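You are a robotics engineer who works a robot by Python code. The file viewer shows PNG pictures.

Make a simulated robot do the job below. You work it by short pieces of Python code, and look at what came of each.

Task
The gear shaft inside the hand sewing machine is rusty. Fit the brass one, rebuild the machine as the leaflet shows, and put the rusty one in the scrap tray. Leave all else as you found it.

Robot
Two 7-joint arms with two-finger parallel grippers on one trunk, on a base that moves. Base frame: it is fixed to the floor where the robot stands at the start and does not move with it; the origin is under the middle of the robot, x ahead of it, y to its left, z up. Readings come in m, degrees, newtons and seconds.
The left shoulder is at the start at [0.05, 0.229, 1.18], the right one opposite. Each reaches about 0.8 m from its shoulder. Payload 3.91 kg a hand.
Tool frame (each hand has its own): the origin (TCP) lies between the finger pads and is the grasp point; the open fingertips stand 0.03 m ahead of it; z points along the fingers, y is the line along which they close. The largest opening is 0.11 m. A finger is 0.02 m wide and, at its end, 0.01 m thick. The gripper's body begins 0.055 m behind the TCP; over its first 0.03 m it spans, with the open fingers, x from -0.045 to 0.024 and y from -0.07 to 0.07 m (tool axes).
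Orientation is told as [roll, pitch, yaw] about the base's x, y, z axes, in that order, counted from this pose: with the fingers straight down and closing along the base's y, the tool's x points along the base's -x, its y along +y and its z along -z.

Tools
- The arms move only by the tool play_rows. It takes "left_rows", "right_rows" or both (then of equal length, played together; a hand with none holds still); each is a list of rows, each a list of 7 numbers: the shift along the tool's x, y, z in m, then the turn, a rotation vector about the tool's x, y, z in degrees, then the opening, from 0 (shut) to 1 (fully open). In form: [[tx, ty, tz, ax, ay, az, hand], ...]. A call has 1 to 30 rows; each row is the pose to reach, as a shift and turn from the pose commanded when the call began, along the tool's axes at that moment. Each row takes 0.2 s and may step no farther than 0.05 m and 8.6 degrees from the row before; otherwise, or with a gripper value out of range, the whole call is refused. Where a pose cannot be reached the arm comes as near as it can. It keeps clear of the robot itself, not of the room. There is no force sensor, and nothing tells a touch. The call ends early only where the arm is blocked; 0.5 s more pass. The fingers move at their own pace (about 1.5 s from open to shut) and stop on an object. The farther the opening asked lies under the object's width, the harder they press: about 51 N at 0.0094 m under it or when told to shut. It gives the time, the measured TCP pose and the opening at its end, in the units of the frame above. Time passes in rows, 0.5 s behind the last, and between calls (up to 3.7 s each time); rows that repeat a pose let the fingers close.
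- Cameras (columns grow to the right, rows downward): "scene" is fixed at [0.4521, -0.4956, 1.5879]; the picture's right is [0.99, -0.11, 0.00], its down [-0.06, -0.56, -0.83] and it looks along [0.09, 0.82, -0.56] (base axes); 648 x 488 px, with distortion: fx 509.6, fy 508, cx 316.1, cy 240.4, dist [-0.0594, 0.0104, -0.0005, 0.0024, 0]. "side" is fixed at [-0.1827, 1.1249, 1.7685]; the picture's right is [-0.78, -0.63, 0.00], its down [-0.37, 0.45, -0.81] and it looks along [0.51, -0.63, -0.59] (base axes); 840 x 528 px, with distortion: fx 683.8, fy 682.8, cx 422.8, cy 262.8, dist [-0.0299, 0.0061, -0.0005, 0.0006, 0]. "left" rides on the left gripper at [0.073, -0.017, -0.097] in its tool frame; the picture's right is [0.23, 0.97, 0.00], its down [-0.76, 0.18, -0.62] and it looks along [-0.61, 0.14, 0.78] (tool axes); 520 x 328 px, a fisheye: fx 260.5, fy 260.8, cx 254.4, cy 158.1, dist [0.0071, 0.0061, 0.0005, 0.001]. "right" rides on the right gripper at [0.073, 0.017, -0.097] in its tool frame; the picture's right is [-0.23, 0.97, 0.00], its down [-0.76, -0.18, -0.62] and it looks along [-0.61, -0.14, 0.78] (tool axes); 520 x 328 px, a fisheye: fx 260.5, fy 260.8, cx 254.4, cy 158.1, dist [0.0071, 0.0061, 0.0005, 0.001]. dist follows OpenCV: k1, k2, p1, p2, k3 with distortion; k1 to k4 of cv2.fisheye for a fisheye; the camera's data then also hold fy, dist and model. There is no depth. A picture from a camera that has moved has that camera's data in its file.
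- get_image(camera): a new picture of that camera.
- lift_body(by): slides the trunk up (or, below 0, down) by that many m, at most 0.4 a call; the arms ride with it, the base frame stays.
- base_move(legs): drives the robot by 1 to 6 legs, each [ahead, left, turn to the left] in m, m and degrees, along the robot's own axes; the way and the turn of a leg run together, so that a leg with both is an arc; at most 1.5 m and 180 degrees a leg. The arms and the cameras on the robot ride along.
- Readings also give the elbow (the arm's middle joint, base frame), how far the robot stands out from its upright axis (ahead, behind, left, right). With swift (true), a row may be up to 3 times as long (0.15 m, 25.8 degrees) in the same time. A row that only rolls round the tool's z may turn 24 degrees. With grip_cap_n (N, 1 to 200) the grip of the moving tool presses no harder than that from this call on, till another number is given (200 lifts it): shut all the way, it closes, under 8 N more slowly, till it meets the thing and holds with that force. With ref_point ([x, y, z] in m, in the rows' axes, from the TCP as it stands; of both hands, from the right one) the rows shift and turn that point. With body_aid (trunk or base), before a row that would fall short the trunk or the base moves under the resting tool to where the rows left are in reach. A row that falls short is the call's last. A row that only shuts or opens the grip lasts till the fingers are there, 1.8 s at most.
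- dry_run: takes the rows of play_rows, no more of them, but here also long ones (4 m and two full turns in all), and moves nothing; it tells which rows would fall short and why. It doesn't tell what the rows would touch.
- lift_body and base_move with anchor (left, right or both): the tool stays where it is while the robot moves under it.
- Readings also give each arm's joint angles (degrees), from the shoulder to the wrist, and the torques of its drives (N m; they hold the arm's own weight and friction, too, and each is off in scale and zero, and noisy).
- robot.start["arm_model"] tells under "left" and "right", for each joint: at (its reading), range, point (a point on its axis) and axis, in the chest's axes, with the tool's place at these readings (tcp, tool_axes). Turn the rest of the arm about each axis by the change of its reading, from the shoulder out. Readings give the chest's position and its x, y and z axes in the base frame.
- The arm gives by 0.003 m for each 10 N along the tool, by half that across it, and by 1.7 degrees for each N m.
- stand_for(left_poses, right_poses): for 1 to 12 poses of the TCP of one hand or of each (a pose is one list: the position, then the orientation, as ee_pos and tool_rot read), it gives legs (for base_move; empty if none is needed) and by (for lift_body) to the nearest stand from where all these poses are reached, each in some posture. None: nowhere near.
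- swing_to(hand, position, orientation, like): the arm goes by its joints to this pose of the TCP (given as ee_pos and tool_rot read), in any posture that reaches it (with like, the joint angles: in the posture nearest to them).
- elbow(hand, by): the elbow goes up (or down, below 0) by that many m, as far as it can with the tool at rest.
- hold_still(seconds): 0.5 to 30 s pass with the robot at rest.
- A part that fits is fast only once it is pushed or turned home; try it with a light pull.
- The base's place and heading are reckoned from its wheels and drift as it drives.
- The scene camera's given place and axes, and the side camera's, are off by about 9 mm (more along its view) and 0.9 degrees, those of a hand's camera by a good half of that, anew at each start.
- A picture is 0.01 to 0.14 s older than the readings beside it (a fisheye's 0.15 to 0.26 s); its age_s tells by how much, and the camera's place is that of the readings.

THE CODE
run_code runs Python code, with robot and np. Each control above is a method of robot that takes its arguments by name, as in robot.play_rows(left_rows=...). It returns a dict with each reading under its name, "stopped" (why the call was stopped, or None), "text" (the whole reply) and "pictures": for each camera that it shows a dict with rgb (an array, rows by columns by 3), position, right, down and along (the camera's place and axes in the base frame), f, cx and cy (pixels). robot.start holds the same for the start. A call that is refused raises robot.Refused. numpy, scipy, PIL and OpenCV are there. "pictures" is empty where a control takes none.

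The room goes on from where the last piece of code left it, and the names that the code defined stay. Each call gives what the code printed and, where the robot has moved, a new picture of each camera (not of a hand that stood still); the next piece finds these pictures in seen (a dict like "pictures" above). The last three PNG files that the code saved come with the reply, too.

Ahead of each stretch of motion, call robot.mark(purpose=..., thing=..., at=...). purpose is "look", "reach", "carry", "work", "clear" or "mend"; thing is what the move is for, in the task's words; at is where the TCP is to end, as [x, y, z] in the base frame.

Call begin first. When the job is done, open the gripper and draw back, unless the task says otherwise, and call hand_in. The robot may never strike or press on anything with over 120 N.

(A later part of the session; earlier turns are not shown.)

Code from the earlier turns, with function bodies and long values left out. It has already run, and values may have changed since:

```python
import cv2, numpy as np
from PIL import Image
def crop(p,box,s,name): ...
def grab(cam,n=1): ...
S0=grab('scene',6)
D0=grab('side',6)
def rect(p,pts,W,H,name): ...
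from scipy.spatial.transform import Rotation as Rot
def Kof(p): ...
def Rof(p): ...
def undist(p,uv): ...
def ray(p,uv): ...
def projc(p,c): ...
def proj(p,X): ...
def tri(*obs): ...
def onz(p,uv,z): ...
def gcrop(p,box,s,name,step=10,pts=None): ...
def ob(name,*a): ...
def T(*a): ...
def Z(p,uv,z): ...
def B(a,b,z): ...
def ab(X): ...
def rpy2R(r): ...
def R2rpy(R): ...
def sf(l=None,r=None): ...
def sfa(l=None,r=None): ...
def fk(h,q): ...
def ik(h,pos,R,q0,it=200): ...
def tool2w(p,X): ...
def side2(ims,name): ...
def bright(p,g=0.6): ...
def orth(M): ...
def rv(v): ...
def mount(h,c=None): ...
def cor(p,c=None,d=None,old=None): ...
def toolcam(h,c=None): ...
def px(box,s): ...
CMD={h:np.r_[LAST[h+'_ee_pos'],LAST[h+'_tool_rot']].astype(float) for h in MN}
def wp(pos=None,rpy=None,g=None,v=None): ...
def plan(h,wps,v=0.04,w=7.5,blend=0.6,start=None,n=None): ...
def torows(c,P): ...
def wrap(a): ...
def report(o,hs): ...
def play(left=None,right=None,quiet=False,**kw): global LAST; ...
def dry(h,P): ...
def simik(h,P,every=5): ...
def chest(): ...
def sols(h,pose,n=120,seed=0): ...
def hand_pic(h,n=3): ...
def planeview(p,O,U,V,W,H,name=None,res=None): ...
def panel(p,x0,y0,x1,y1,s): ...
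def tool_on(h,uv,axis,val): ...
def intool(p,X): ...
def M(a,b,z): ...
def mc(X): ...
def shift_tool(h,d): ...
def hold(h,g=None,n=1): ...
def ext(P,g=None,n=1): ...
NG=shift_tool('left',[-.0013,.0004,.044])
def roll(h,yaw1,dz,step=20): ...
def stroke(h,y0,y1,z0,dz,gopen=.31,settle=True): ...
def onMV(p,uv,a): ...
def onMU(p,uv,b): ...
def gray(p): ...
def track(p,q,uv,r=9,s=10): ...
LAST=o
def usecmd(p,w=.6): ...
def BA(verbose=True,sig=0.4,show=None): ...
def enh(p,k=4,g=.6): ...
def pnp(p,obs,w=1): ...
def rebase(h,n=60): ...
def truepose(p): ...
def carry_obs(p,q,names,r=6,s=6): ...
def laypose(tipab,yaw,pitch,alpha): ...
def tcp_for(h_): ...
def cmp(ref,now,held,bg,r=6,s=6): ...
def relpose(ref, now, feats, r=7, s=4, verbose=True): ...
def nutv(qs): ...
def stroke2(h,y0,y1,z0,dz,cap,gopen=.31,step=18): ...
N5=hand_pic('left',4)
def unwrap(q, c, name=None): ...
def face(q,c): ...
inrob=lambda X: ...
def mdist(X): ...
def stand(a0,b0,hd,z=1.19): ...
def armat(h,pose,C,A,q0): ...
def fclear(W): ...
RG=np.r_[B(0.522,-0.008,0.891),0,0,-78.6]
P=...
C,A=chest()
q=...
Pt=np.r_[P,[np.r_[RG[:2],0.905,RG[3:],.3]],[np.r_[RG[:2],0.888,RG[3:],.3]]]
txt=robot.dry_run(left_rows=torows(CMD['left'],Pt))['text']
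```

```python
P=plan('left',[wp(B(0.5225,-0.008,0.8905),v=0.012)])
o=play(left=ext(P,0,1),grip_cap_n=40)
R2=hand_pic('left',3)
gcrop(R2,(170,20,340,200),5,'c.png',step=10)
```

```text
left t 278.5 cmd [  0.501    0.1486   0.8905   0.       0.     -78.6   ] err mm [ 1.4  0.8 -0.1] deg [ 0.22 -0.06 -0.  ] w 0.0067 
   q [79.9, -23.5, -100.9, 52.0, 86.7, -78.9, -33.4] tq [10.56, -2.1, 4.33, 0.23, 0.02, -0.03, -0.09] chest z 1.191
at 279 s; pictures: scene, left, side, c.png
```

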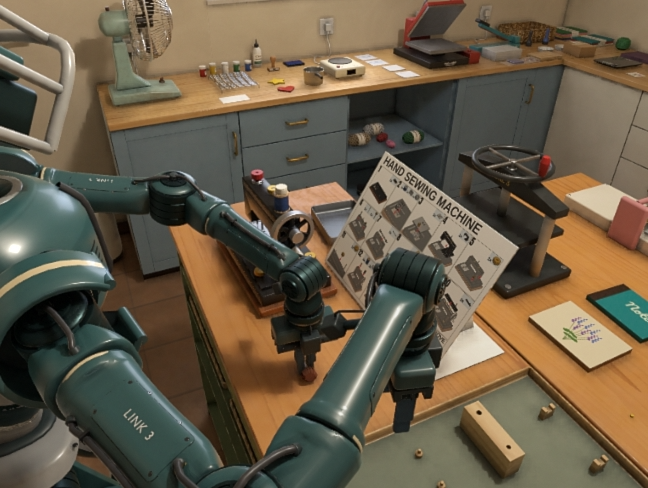

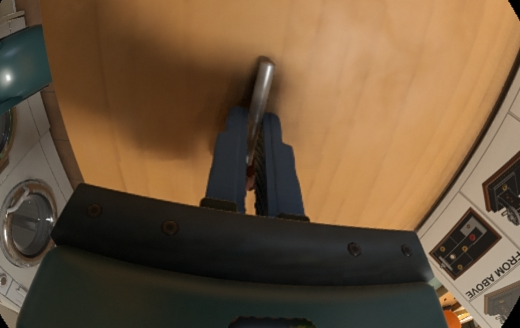

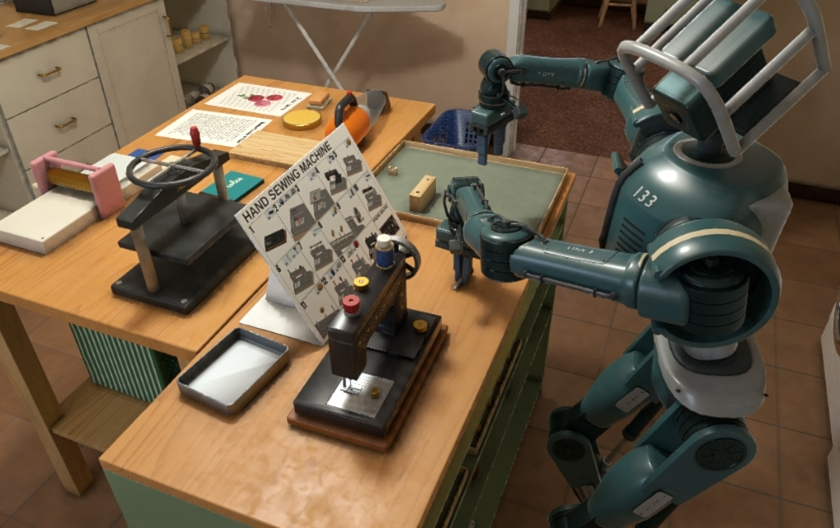

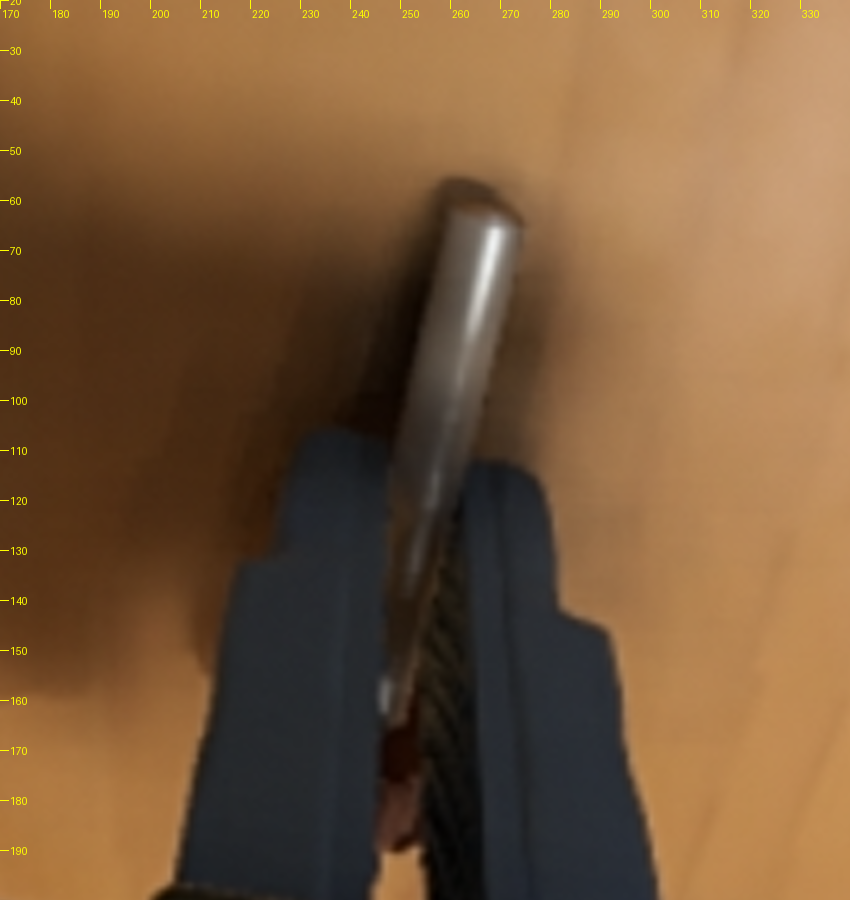

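```python
TRAY=np.r_[B(0.803,0.43,0.8935),0,0,-79]
robot.mark(purpose="carry",thing="rusty gear shaft",at=[float(x) for x in TRAY[:3]])
c=CMD['left']
P=plan('left',[wp([c[0],c[1],0.91],v=0.015),wp(B(.50,.03,1.0),v=.04),wp(B(.44,.19,1.10),[0,0,-60],v=.04)])
C,A=chest(); q=np.array(LAST['left_joint angles'])
for p in P[::2]:
    q,e,W=armat('left',p,C,A,q); print(np.round(ab(p[:3]),3),np.round(q),round(e,4),np.round(ab(W[3]),3),round(fclear(W),3))
txt=robot.dry_run(left_rows=torows(CMD['left'],P))['text']; print(txt)
if 'every row is in reach' in txt:
    o=play(left=P); print(o['stands out'],o['left_elbow'],o['right_elbow'])
```

```text
[ 0.522 -0.008  0.896] [ 76. -20. -94.  56.  78. -84. -31.] 0.0143 [0.371 0.263 1.121] 0.105
[0.516 0.004 0.938] [ 80. -19. -91.  61.  81. -88. -30.] 0 [0.377 0.27  1.142] 0.117
[0.498 0.036 1.   ] [ 86. -11. -85.  75.  85. -94. -24.] 0 [0.383 0.313 1.17 ] 0.14
[0.476 0.093 1.04 ] [ 88.   0. -81.  89.  88. -99. -14.] 0 [0.378 0.374 1.186] 0.164
[0.454 0.153 1.077] [  91.   11.  -77.  101.   93. -103.   -6.] 0 [0.362 0.432 1.2  ] 0.193
[0.44 0.19 1.1 ] [  92.   18.  -74.  106.   97. -105.   -2.] 0 [0.346 0.464 1.208] 0.216
every row is in reach
left t 281.1 cmd [  0.363    0.3129   1.1      0.       0.     -60.    ] err mm [0.3 2.4 1.6] deg [ 0.17  0.1  -0.  ] w 0.0067 
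   q [100.5, 19.5, -83.1, 105.4, 102.4, -97.5, -4.1] tq [10.93, -0.57, 5.55, -1.14, 0.1, -0.11, -0.09] chest z 1.1909
[0.433, 0.295, 0.368, 0.595] [0.181, 0.5491, 1.2484] [0.4089, -0.3074, 1.1994]
at 281 s; pictures: scene, left, side
```

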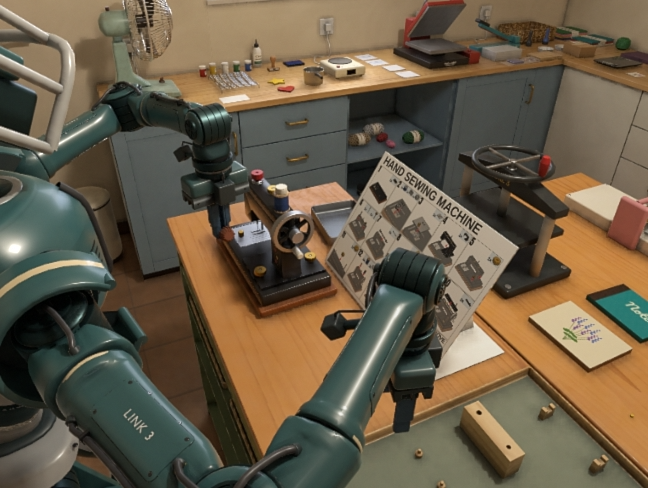

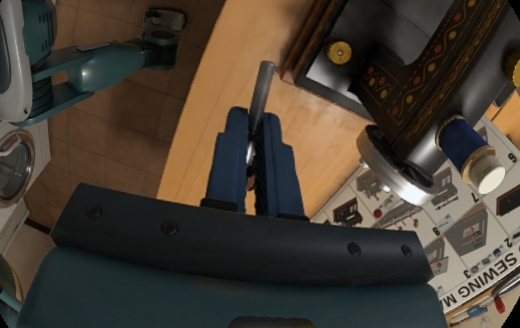

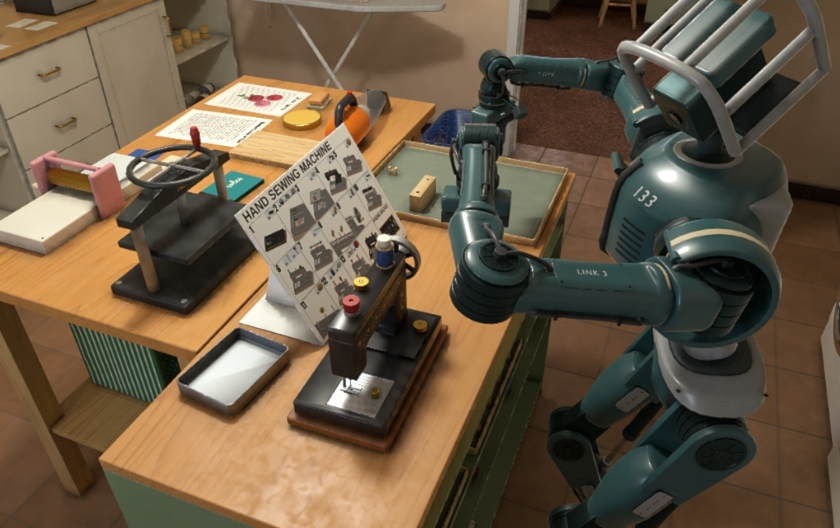

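```python
R3=hand_pic('left',3)
x0,y0,h0=LAST['robot x, y, heading']; p0=np.array([x0,y0,0])
tgt=B(0.08,0.34,0); dth=-44.0
Rz=lambda d: Rot.from_euler('z',d,degrees=True).as_matrix()
v=Rz(h0+dth/2).T@(tgt-p0)/np.sinc(np.radians(dth/2)/np.pi); print(v)
pts={'lh':np.array(LAST['left_ee_pos']),'le':np.array(LAST['left_elbow']),'rh':np.array(LAST['right_ee_pos']),'re':np.array(LAST['right_elbow']),'lknee':p0+Rz(h0)@[.19,.185,.43],'rknee':p0+Rz(h0)@[.19,-.185,.43]}
for s in (0,.25,.5,.75,1):
    pos=p0+s*np.sinc(np.radians(s*dth/2)/np.pi)*(Rz(h0+s*dth/2)@v)
    print(s,{k:np.round(ab(pos+Rz(s*dth)@(X-p0))[:2],2).tolist() for k,X in pts.items()})
```

```text
[-0.0369  0.2627  0.    ]
0 {'lh': [0.44, 0.19], 'le': [0.34, 0.47], 'rh': [0.55, -0.26], 're': [0.3, -0.42], 'lknee': [0.22, 0.31], 'rknee': [0.31, -0.05]}
0.25 {'lh': [0.44, 0.18], 'le': [0.39, 0.48], 'rh': [0.45, -0.28], 're': [0.18, -0.38], 'lknee': [0.24, 0.34], 'rknee': [0.26, -0.03]}
0.5 {'lh': [0.43, 0.18], 'le': [0.44, 0.47], 'rh': [0.36, -0.28], 're': [0.07, -0.33], 'lknee': [0.27, 0.37], 'rknee': [0.22, 0.0]}
0.75 {'lh': [0.42, 0.17], 'le': [0.49, 0.46], 'rh': [0.27, -0.26], 're': [-0.03, -0.26], 'lknee': [0.3, 0.39], 'rknee': [0.18, 0.04]}
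1 {'lh': [0.42, 0.17], 'le': [0.53, 0.44], 'rh': [0.18, -0.23], 're': [-0.11, -0.17], 'lknee': [0.34, 0.41], 'rknee': [0.15, 0.08]}
at 281 s; pictures: none, as the robot has not moved
```

```python
o=robot.base_move(legs=[[float(v[0]),float(v[1]),dth]])
LAST=o; print(o['text'])
for h in ('left','right'):
    CMD[h]=np.r_[o[h+'_ee_pos'],o[h+'_tool_rot']]
print(CMD)
```

```text
time: 284.2
left_ee_pos: [0.3443, 0.2957, 1.1]
left_tool_rot: [-0.3, -0.1, -103.9]
left_gripper_width: 0.0067
left_joint angles: [100.3, 19.6, -83.0, 105.4, 102.4, -97.2, -4.3]
left_joint torques: [10.62, -0.1, 5.67, -0.99, 0.04, -0.06, -0.07]
left_elbow: [0.3786, 0.5913, 1.2488]
right_ee_pos: [0.2384, -0.1537, 1.06]
right_tool_rot: [-0.2, 0.1, -43.8]
right_gripper_width: 0.0552
right_joint angles: [100.5, 86.2, -90.0, 108.2, -86.2, 99.9, -126.3]
right_joint torques: [6.66, -2.36, 5.73, -0.85, 0.04, 0.04, 0.0]
right_elbow: [-0.0523, -0.1823, 1.2004]
trunk travel left (down, up): [-0.412, 0.091]
robot x, y, heading: [-0.0283, 0.3594, -12.4]
stands out: [0.434, 0.295, 0.369, 0.595]
chest position: [-0.0279, 0.3585, 1.1926]
chest axes: [[0.9767, -0.2144, 0.0], [0.2144, 0.9767, 0.0005], [0.0, -0.0005, 1.0]]
{'left': array([   0.3443,    0.2957,    1.1   ,   -0.3   ,   -0.1   , -103.9   ]), 'right': array([  0.2384,  -0.1537,   1.06  ,  -0.2   ,   0.1   , -43.8   ])}
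at 284 s; pictures: scene, right, left, side
```

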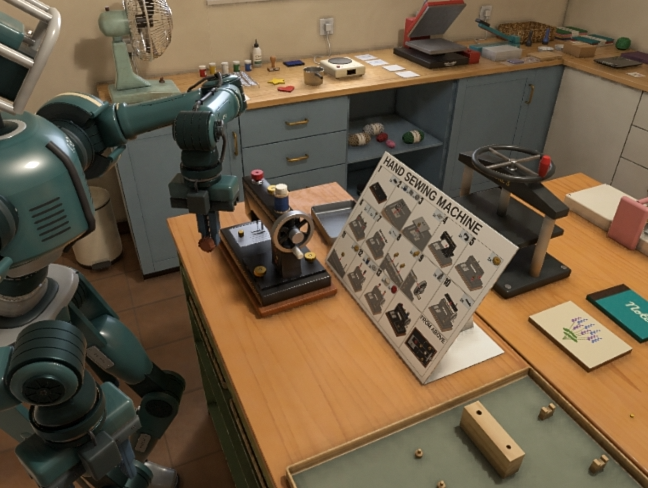

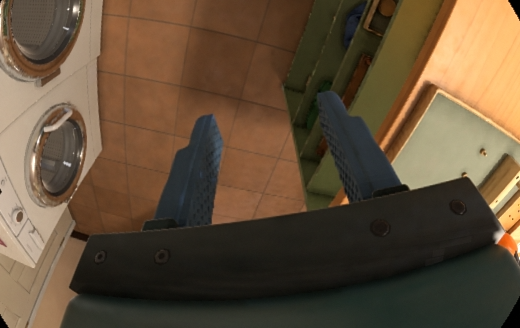

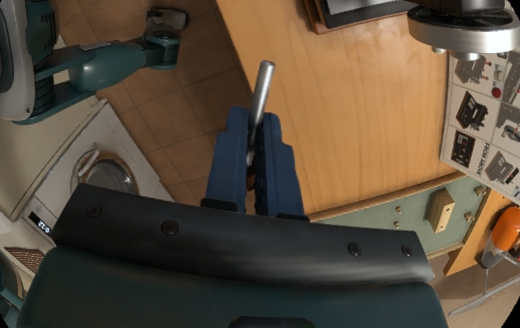

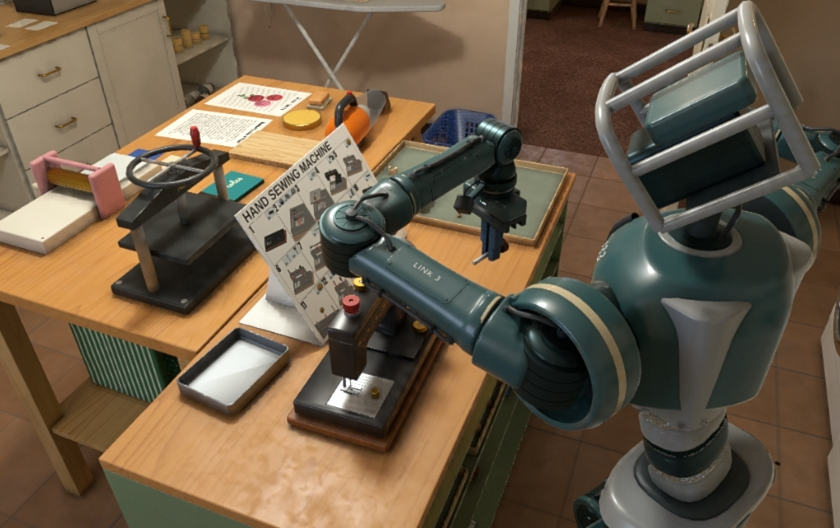

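```python
CMD['left'][3:5]=0; CMD['right'][3:5]=0
R4=hand_pic('left',3); S4=grab('scene',3); S4['cam']='scene'; D4=grab('side',3); D4['cam']='side'
tipw=R4['tcp']+R4['Rt']@np.array([0.039,0,0.028]); gearw=R4['tcp']+R4['Rt']@np.array([-0.023,0,0.017])
side2([gcrop(S4,(180,210,240,270),8,None,pts=proj(cor(S4),[tipw,gearw])),gcrop(D4,(460,220,520,280),8,None,pts=proj(cor(D4),[tipw,gearw]))],'c.png')
P=plan('left',[wp(B(.47,.31,1.148),[0,0,-98],v=.04),wp(B(.61,.44,1.152),[0,0,-88],v=.04),wp(B(.72,.445,1.12),[0,0,-81],v=.04),wp(B(.803,.43,1.01),[0,0,-79],v=.035),wp(B(.803,.43,0.935),v=.025)])
C,A=chest(); q=np.array(LAST['left_joint angles'])
for p in list(P)+[np.r_[TRAY,0]]:
    q,e,W=armat('left',p,C,A,q); Rt=rpy2R(p[3:6])
    low=[p[:3]+Rt@np.array(x) for x in ([0.04,0,0.032],[-0.025,0,0.032],[0,0,0.032])]
    print(np.round(ab(p[:3]),3),np.round(q),round(e,4),np.round(ab(W[3]),3),round(fclear(W),3),round(mdist(low).min(),3))
print(robot.dry_run(left_rows=torows(CMD['left'],np.r_[P,[np.r_[TRAY,0]]]))['text'])
```

```text
[0.422 0.192 1.105] [101.  22. -83. 107. 103. -98.  -4.] 0 [0.538 0.466 1.25 ] 0.171 0.099
[0.435 0.223 1.116] [102.  28. -81. 111. 105. -99.  -4.] 0 [0.542 0.499 1.253] 0.181 0.1
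[0.449 0.258 1.129] [ 103.   35.  -80.  115.  107. -101.   -6.] 0 [0.542 0.537 1.254] 0.193 0.099
[0.464 0.292 1.141] [ 104.   42.  -78.  117.  109. -104.   -8.] 0 [0.538 0.573 1.255] 0.207 0.091
[0.485 0.323 1.148] [ 104.   48.  -77.  118.  110. -106.  -11.] 0 [0.532 0.607 1.251] 0.216 0.069
[0.514 0.35  1.149] [ 104.   54.  -77.  116.  108. -107.  -17.] 0 [0.523 0.635 1.244] 0.221 0.046
[0.542 0.377 1.15 ] [ 103.   58.  -77.  113.  106. -109.  -22.] 0 [0.514 0.659 1.238] 0.225 0.033
[0.571 0.404 1.151] [ 103.   62.  -77.  110.  104. -110.  -28.] 0 [0.505 0.677 1.233] 0.23 0.034
[0.601 0.429 1.151] [ 102.   65.  -78.  105.  102. -111.  -34.] 0 [0.499 0.689 1.229] 0.235 0.034
[0.636 0.441 1.144] [ 101.   64.  -79.   98.   98. -110.  -39.] 0 [0.5   0.687 1.227] 0.233 0.043
[0.673 0.443 1.134] [ 100.   62.  -80.   89.   95. -109.  -43.] 0 [0.508 0.674 1.225] 0.226 0.074
[0.709 0.444 1.121] [  99.   59.  -81.   80.   92. -107.  -47.] 0 [0.517 0.658 1.223] 0.219 0.108
[0.736 0.442 1.099] [  97.   56.  -83.   73.   90. -104.  -51.] 0 [0.524 0.643 1.218] 0.206 0.13
[0.757 0.438 1.071] [  94.   53.  -84.   67.   89. -100.  -54.] 0 [0.53  0.629 1.21 ] 0.19 0.151
[0.777 0.435 1.044] [ 92.  50. -85.  60.  88. -96. -57.] 0 [0.536 0.611 1.201] 0.174 0.147
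[0.796 0.431 1.017] [ 89.  46. -85.  52.  87. -93. -61.] 0 [0.541 0.591 1.192] 0.157 0.143
[0.803 0.43  0.991] [ 87.  44. -86.  48.  87. -90. -62.] 0 [0.543 0.581 1.181] 0.143 0.137
[0.803 0.43  0.966] [ 84.  44. -86.  48.  87. -87. -63.] 0 [0.543 0.58  1.171] 0.131 0.13
[0.803 0.43  0.944] [ 82.  43. -86.  47.  87. -85. -63.] 0 [0.542 0.577 1.161] 0.122 0.127
[0.803 0.43  0.935] [ 81.  43. -86.  46.  87. -84. -63.] 0 [0.542 0.576 1.157] 0.118 0.127
[0.803 0.43  0.894] [ 77.  41. -86.  42.  87. -80. -65.] 0 [0.541 0.566 1.139] 0.097 0.127
every row is in reach
at 284 s; pictures: scene, side, c.png
```

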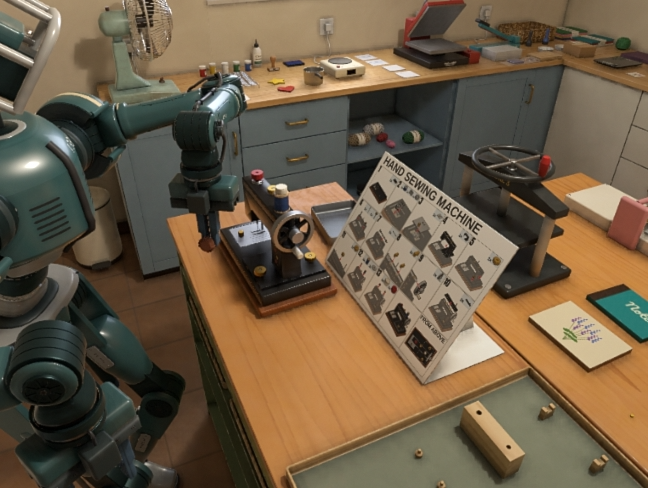

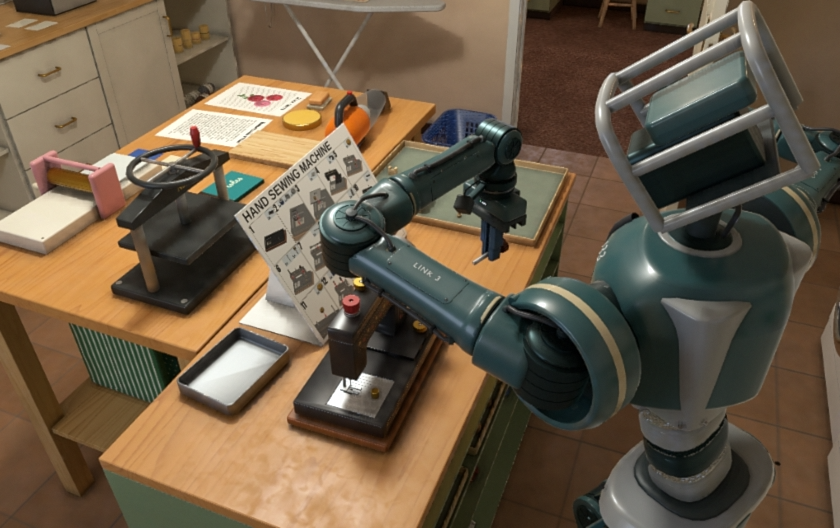

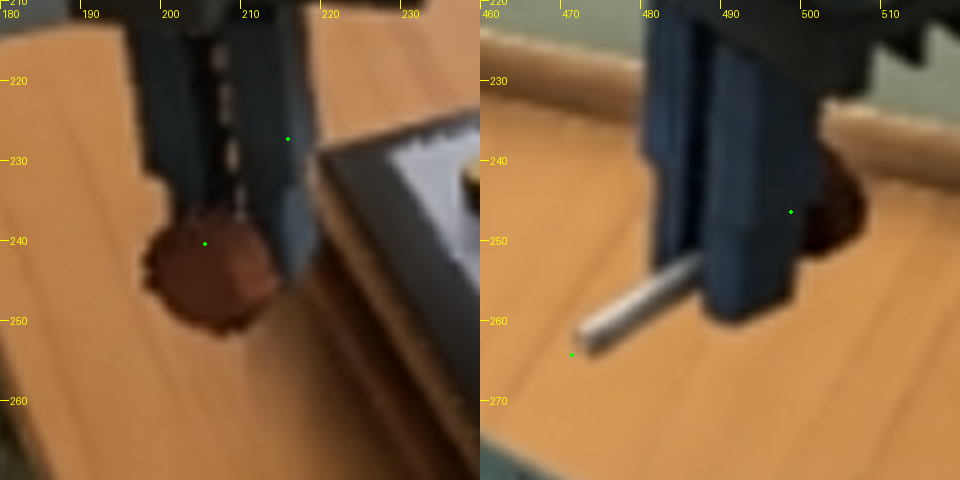

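```python
robot.mark(purpose="carry",thing="rusty gear shaft",at=[float(x) for x in TRAY[:3]])
o=play(left=ext(P,n=2)); print(ab(np.array(o['left_elbow'])))
R5=hand_pic('left',4)
rim=[B(a,b,.885) for a,b in [(0.871,0.329),(0.746,0.34),(0.765,0.508),(0.89,0.493)]]
gcrop(R5,(100,0,420,240),4,'c.png',step=20,pts=proj(cor(R5),rim+[B(.803,.43,.861)]))
```

```text
left t 288.6 cmd [  0.6377   0.6505   0.935    0.       0.     -79.    ] err mm [ 1.4  0.6 -1.9] deg [-0.17  0.37 -0.2 ] w 0.0067 
   q [82.2, 42.3, -88.5, 45.0, 88.8, -83.6, -64.2] tq [13.27, 1.05, 4.02, 0.29, 0.0, -0.06, -0.05] chest z 1.1907
[0.5452 0.574  1.1587]
at 289 s; pictures: scene, left, side, c.png
```

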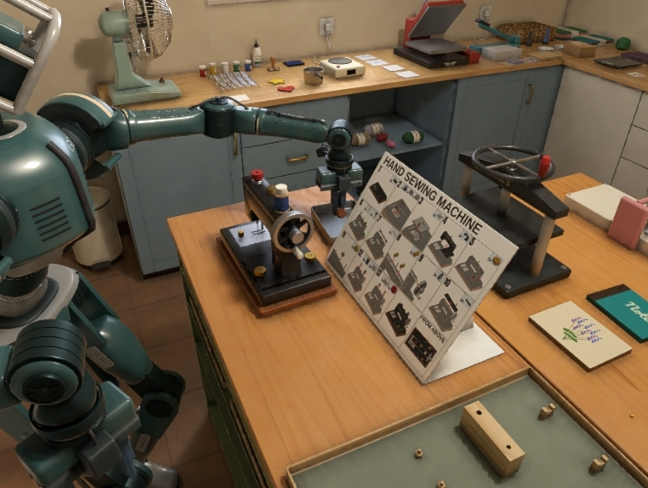

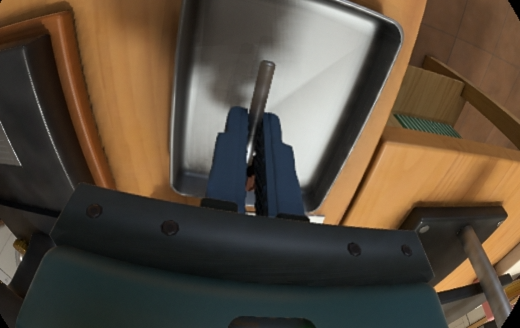

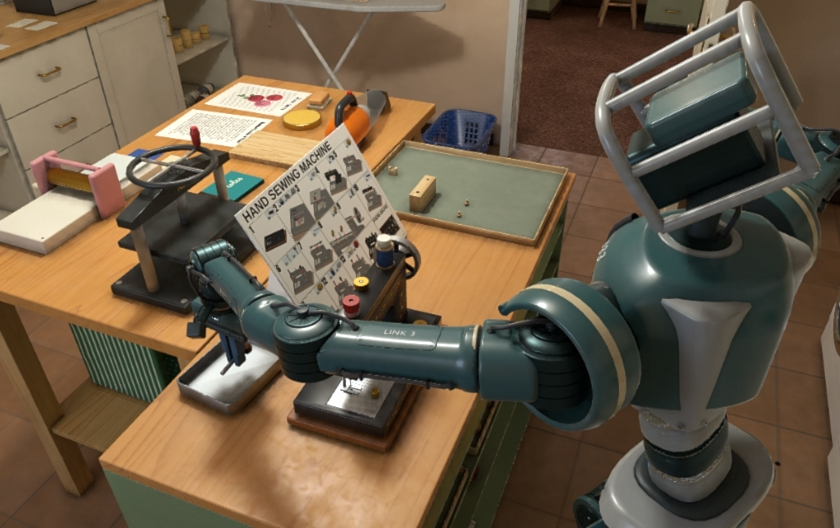

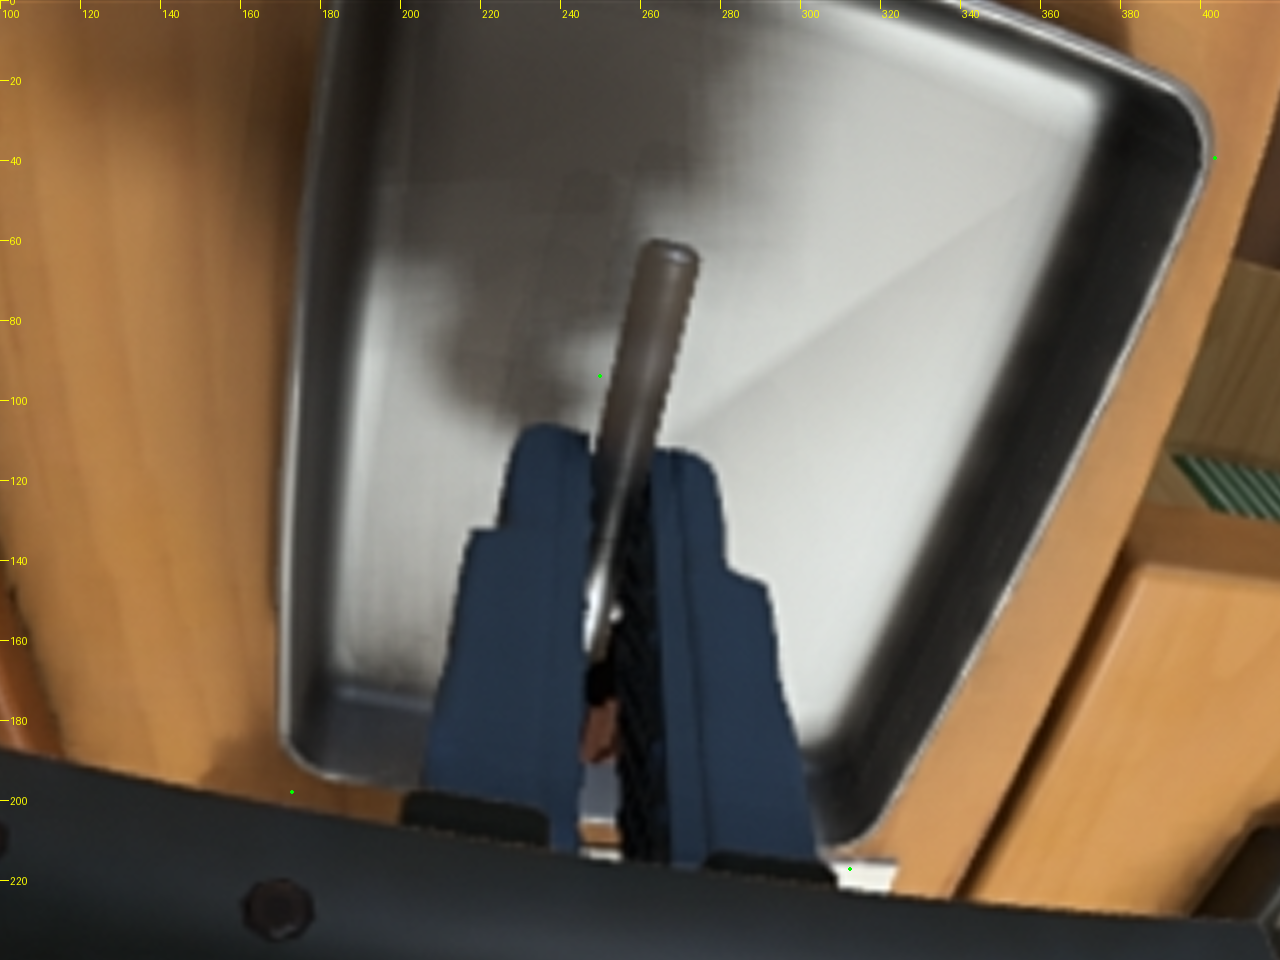

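```python
TRAY[:3]=B(0.81,0.43,0.892)
robot.mark(purpose="carry",thing="rusty gear shaft",at=[float(x) for x in TRAY[:3]])
P=plan('left',[wp(TRAY[:3]+[0,0,0.012],v=0.015),wp(TRAY[:3],v=0.005)],blend=0.4)
o=play(left=ext(P,n=1)); print(ab(np.array(o['left_elbow'])))
R6=hand_pic('left',4)
side2([gcrop(q,(200,30,320,200),5,None,step=10) for q in (R2,R5,R6)],'c.png')
```

```text
left t 290.1 cmd [  0.6443   0.6525   0.892    0.       0.     -79.    ] err mm [-0.   0.5  3.3] deg [-0.15  0.28 -0.3 ] w 0.0067 
   q [78.1, 38.4, -87.6, 37.4, 88.5, -79.8, -68.0] tq [11.0, 1.6, 2.68, 0.04, -0.13, 0.07, -0.06] chest z 1.1912
[0.5443 0.5537 1.1418]
at 290 s; pictures: scene, left, side, c.png
```

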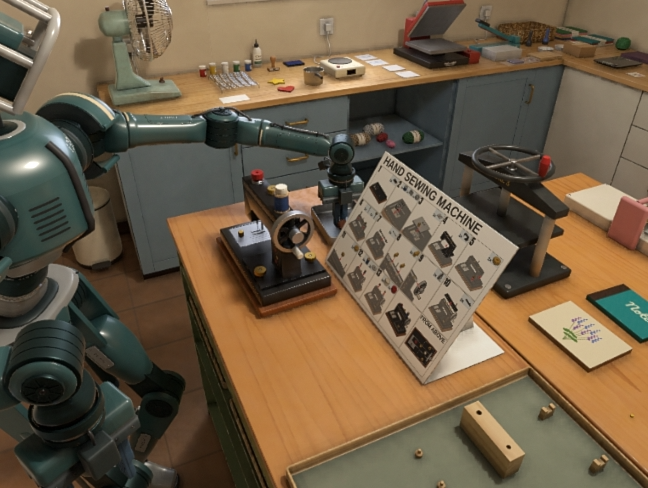

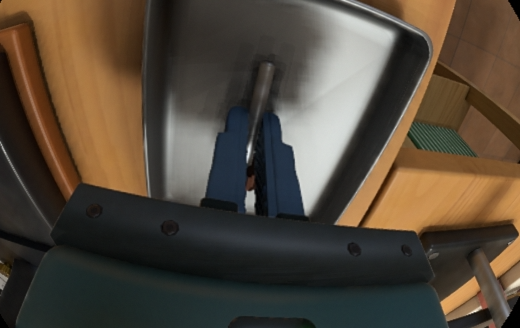

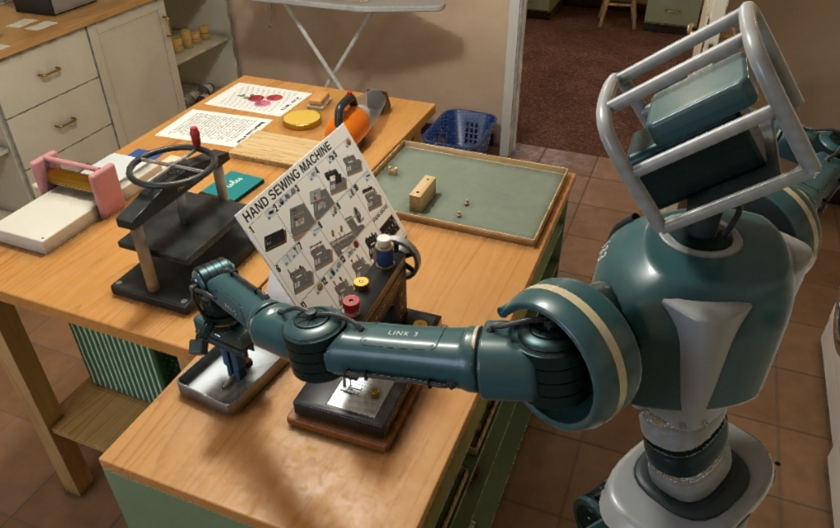

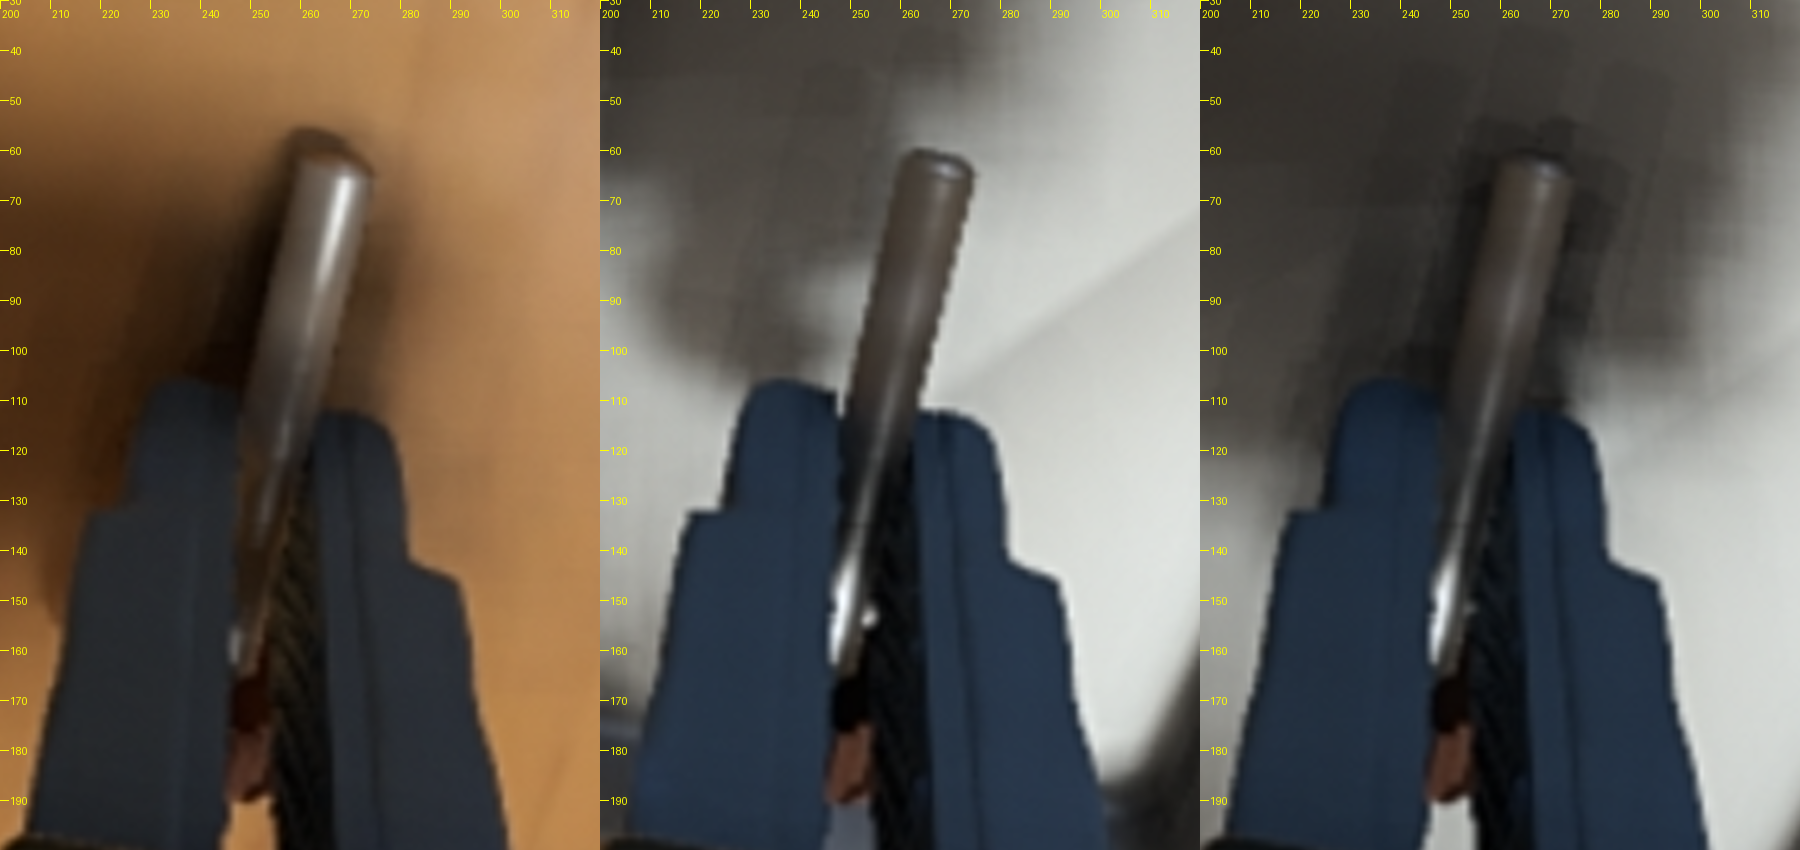

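```python
END=B(0.70,0.58,1.10)
robot.mark(purpose="clear",thing="rusty gear shaft",at=[float(x) for x in END])
P=plan('left',[wp(TRAY[:3]+[0,0,0.0027],v=0.004)],blend=0)
o=play(left=ext(P,0.33,1),quiet=True); print(o['left_gripper_width'])
P=plan('left',[wp(TRAY[:3]+[0,0,0.04],v=0.018),wp(TRAY[:3]+[0,0,0.12],g=0.6,v=.035),wp(END,g=1.0,v=0.04)])
C,A=chest(); q=np.array(LAST['left_joint angles'])
for p in P[::2]:
    q,e,W=armat('left',p,C,A,q); print(np.round(ab(p[:3]),3),round(p[6],2),np.round(q),round(e,4),round(fclear(W),3))
txt=robot.dry_run(left_rows=torows(CMD['left'],P))['text']; print(txt)
if 'every row is in reach' in txt and o['left_gripper_width']>0.02:
    o=play(left=ext(P,n=1))
```

```text
0.0366
[0.81  0.43  0.902] 0.33 [ 79.  39. -88.  39.  88. -80. -67.] 0 0.099
[0.81  0.43  0.941] 0.37 [ 83.  41. -87.  42.  88. -84. -65.] 0 0.118
[0.806 0.435 1.005] 0.58 [ 89.  44. -87.  47.  88. -91. -64.] 0 0.151
[0.77  0.485 1.044] 0.75 [ 93.  57. -86.  65.  89. -96. -59.] 0 0.198
[0.727 0.543 1.078] 0.9 [  97.   70.  -85.   79.   90. -102.  -58.] 0 0.24
[0.7  0.58 1.1 ] 1.0 [  99.   77.  -83.   85.   91. -106.  -59.] 0 0.269
every row is in reach
left t 293.6 cmd [  0.4945   0.7628   1.1      0.       0.     -79.    ] err mm [ 1.5  0.8 -0.1] deg [0.1  0.02 0.  ] w 0.11 
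   q [97.1, 77.7, -80.9, 85.8, 90.2, -106.1, -58.3] tq [7.58, -2.34, 5.39, -0.13, 0.08, -0.11, -0.13] chest z 1.1934
at 294 s; pictures: scene, left, side
```

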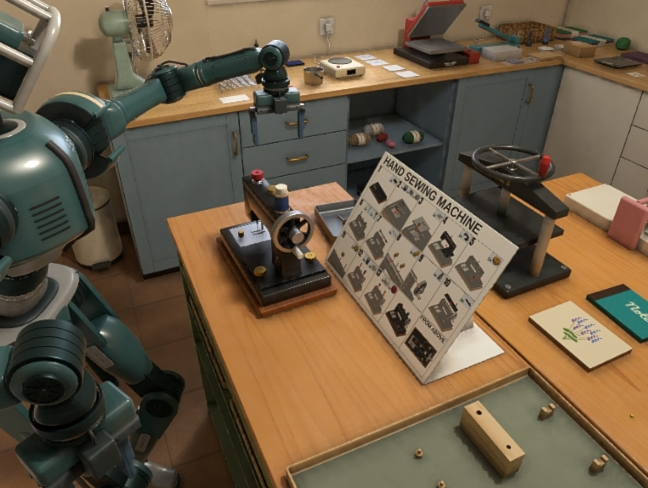

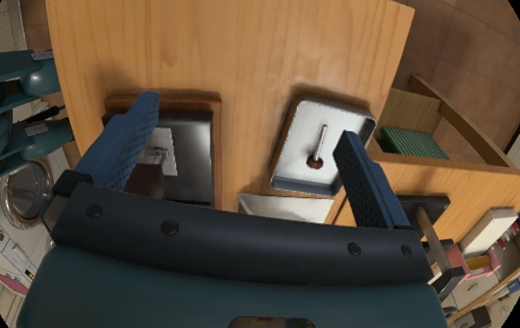

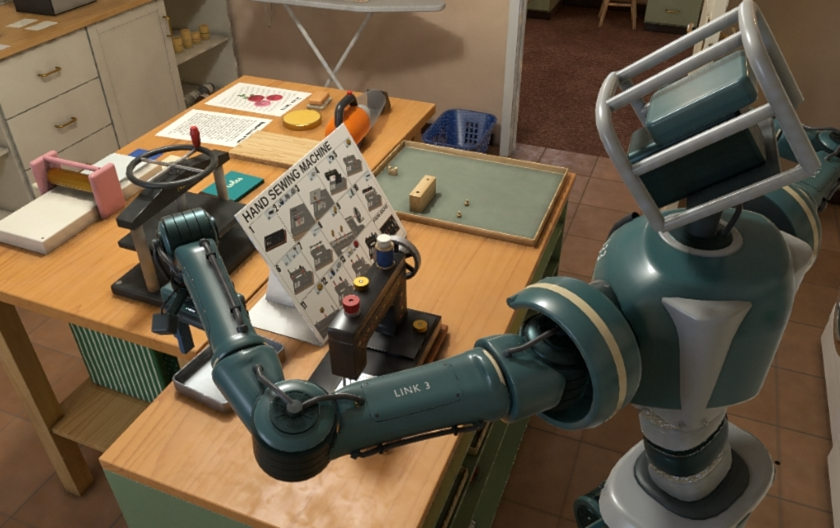

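```python
S9=grab('scene',6); S9['cam']='scene'; D9=grab('side',6); D9['cam']='side'; R9=hand_pic('left',5)
print('tray corners now',[np.round(ab(Z(R9,uv,0.885)),3) for uv in [(300,99),(377,118),(340,196),(268,187)]])
print('before', [np.round(ab(Z(R5,uv,0.885)),3) for uv in [(406,26),(169,193),(316,214)]])
a=gcrop(S0,(200,150,380,330),4,None,step=20); b=gcrop(S9,(200,150,380,330),4,None,step=20); side2([a,b],'c.png')
d=np.abs(gray(S9)/gray(S9).mean()-gray(S0)/gray(S0).mean()); d2=np.abs(gray(D9)/gray(D9).mean()-gray(D0)/gray(D0).mean())
side2([Image.fromarray(np.clip(d*400,0,255).astype(np.uint8)).convert('RGB'),Image.fromarray(np.clip(d2*400,0,255).astype(np.uint8)).convert('RGB')],'d.png')
gcrop(R9,(230,70,420,230),6,'e.png',step=20)
```

```text
tray corners now [array([0.773, 0.517, 0.885]), array([0.896, 0.506, 0.885]), array([0.89 , 0.34 , 0.885]), array([0.754, 0.351, 0.885])]
before [array([0.889, 0.502, 0.885]), array([0.743, 0.346, 0.885]), array([0.873, 0.334, 0.885])]
at 294 s; pictures: c.png, d.png, e.png
```

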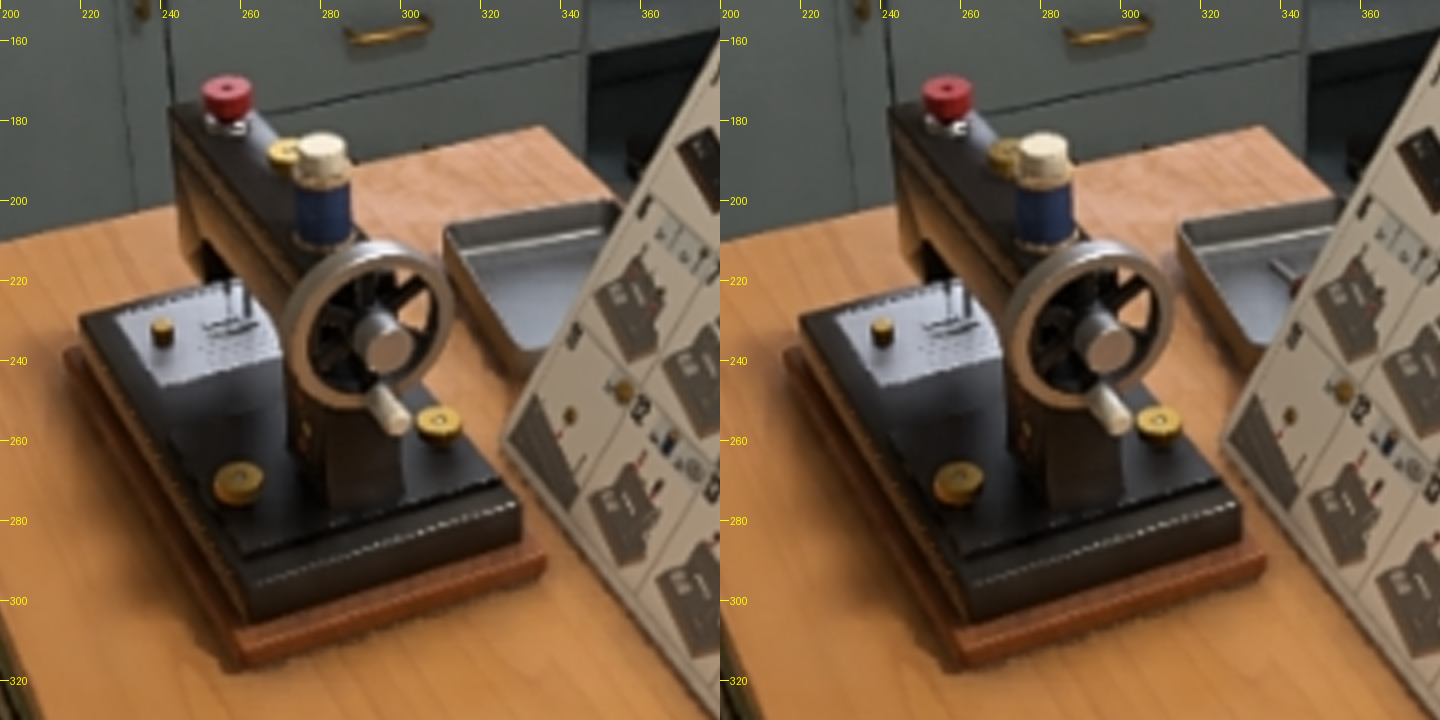

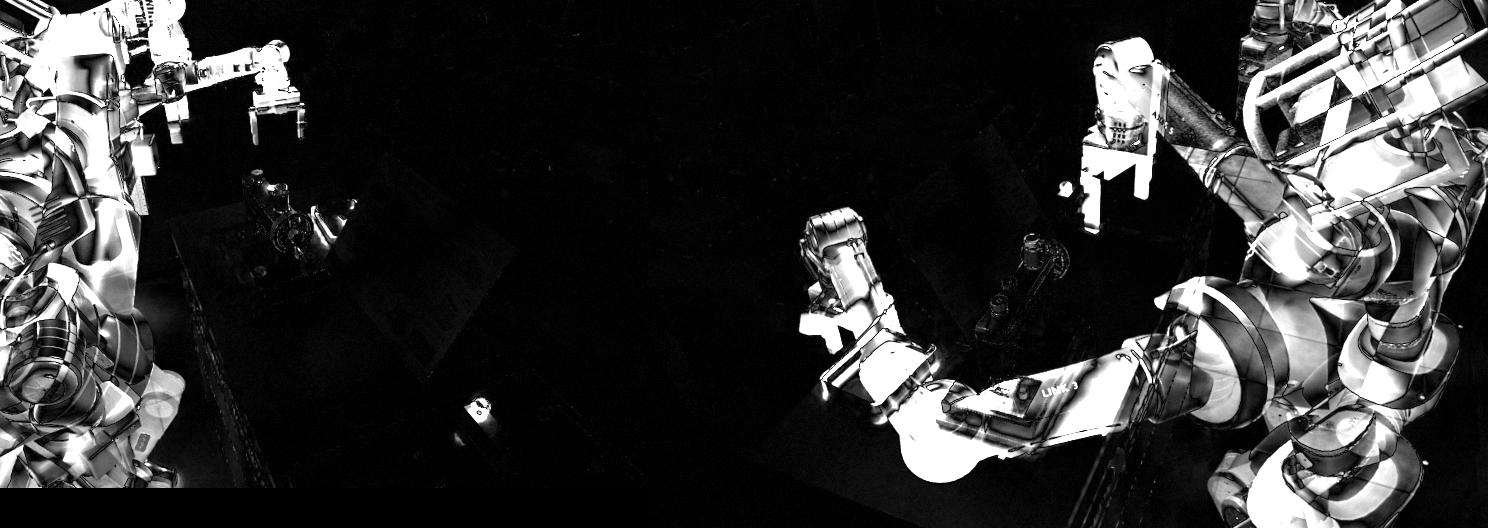

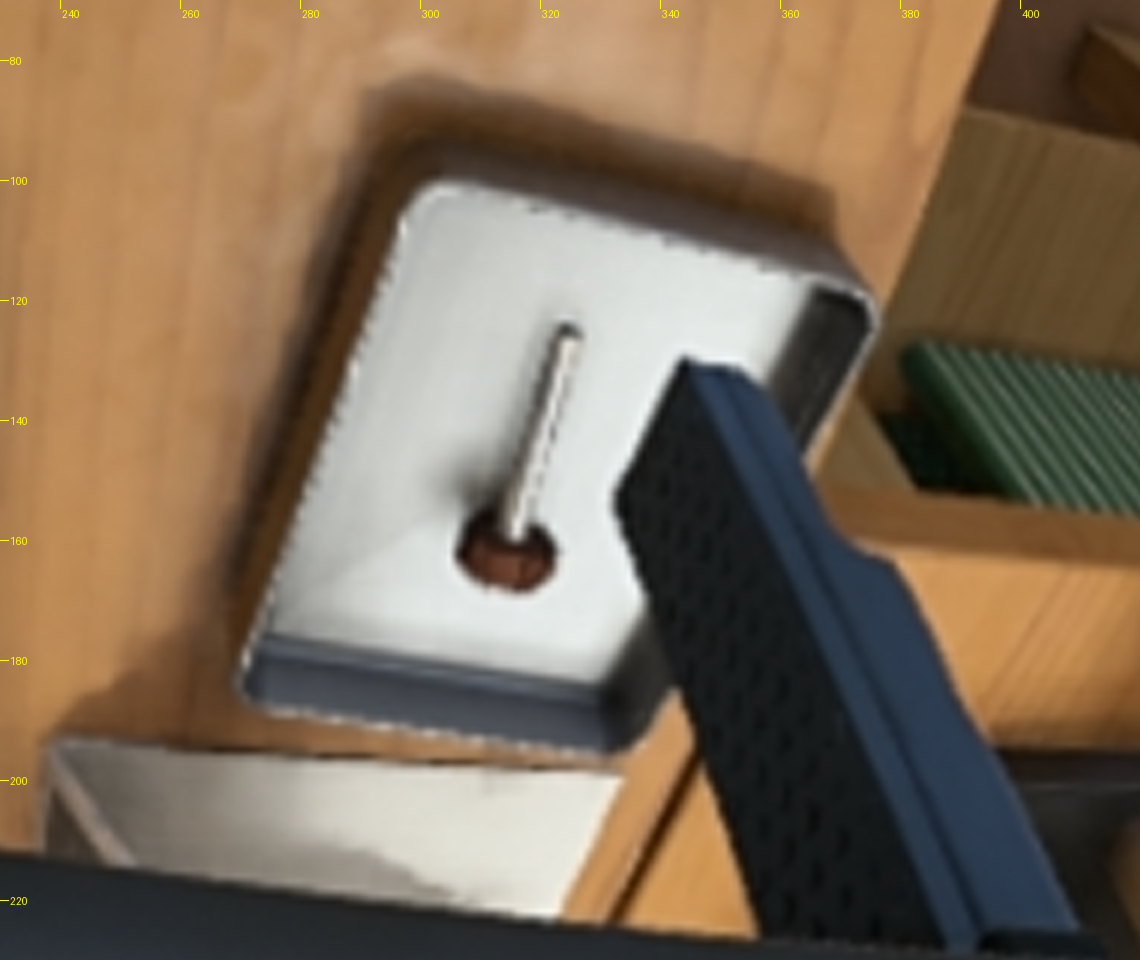

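```python
side2([gcrop(D0,(310,215,440,400),4.5,None,step=20),gcrop(D9,(310,215,440,400),4.5,None,step=20)],'c.png')
S9=grab('scene',16); S9['cam']='scene'
src=np.float32([[386,152],[518,246],[421,385],[326,260]]); dst=np.float32([[0,0],[1400,0],[1400,1000],[0,1000]])
Image.fromarray(cv2.warpPerspective(np.clip(S9['rgb']*1.3,0,255).astype(np.uint8),cv2.getPerspectiveTransform(src,dst),(1400,1000),flags=cv2.INTER_CUBIC)).save('d.png')
side2([gcrop(S0,(400,370,620,488),3.5,None,step=20),gcrop(S9,(400,370,620,488),3.5,None,step=20)],'e.png')
print(track(S0,S9,[(256,174),(280,187),(297,236),(298,254),(259,271),(309,256),(262,314)],r=6,s=3).round(2))
print(track(D0,D9,[(351,302),(384,244),(361,284),(412,258),(420,326)],r=6,s=3).round(2))
```

```text
[[-0.15 -0.1   0.98]
 [ 0.62  0.04  0.98]
 [ 0.24 -0.08  0.97]
 [ 0.31 -0.37  0.97]
 [-0.15  0.02  0.99]
 [ 0.06  0.02  1.  ]
 [ 0.08  0.09  1.  ]]
[[ 0.21  0.    0.99]
 [-0.37 -0.3   0.98]
 [-0.11  0.06  1.  ]
 [-0.31 -0.04  0.98]
 [-0.07  0.11  1.  ]]
at 294 s; pictures: c.png, d.png, e.png
```

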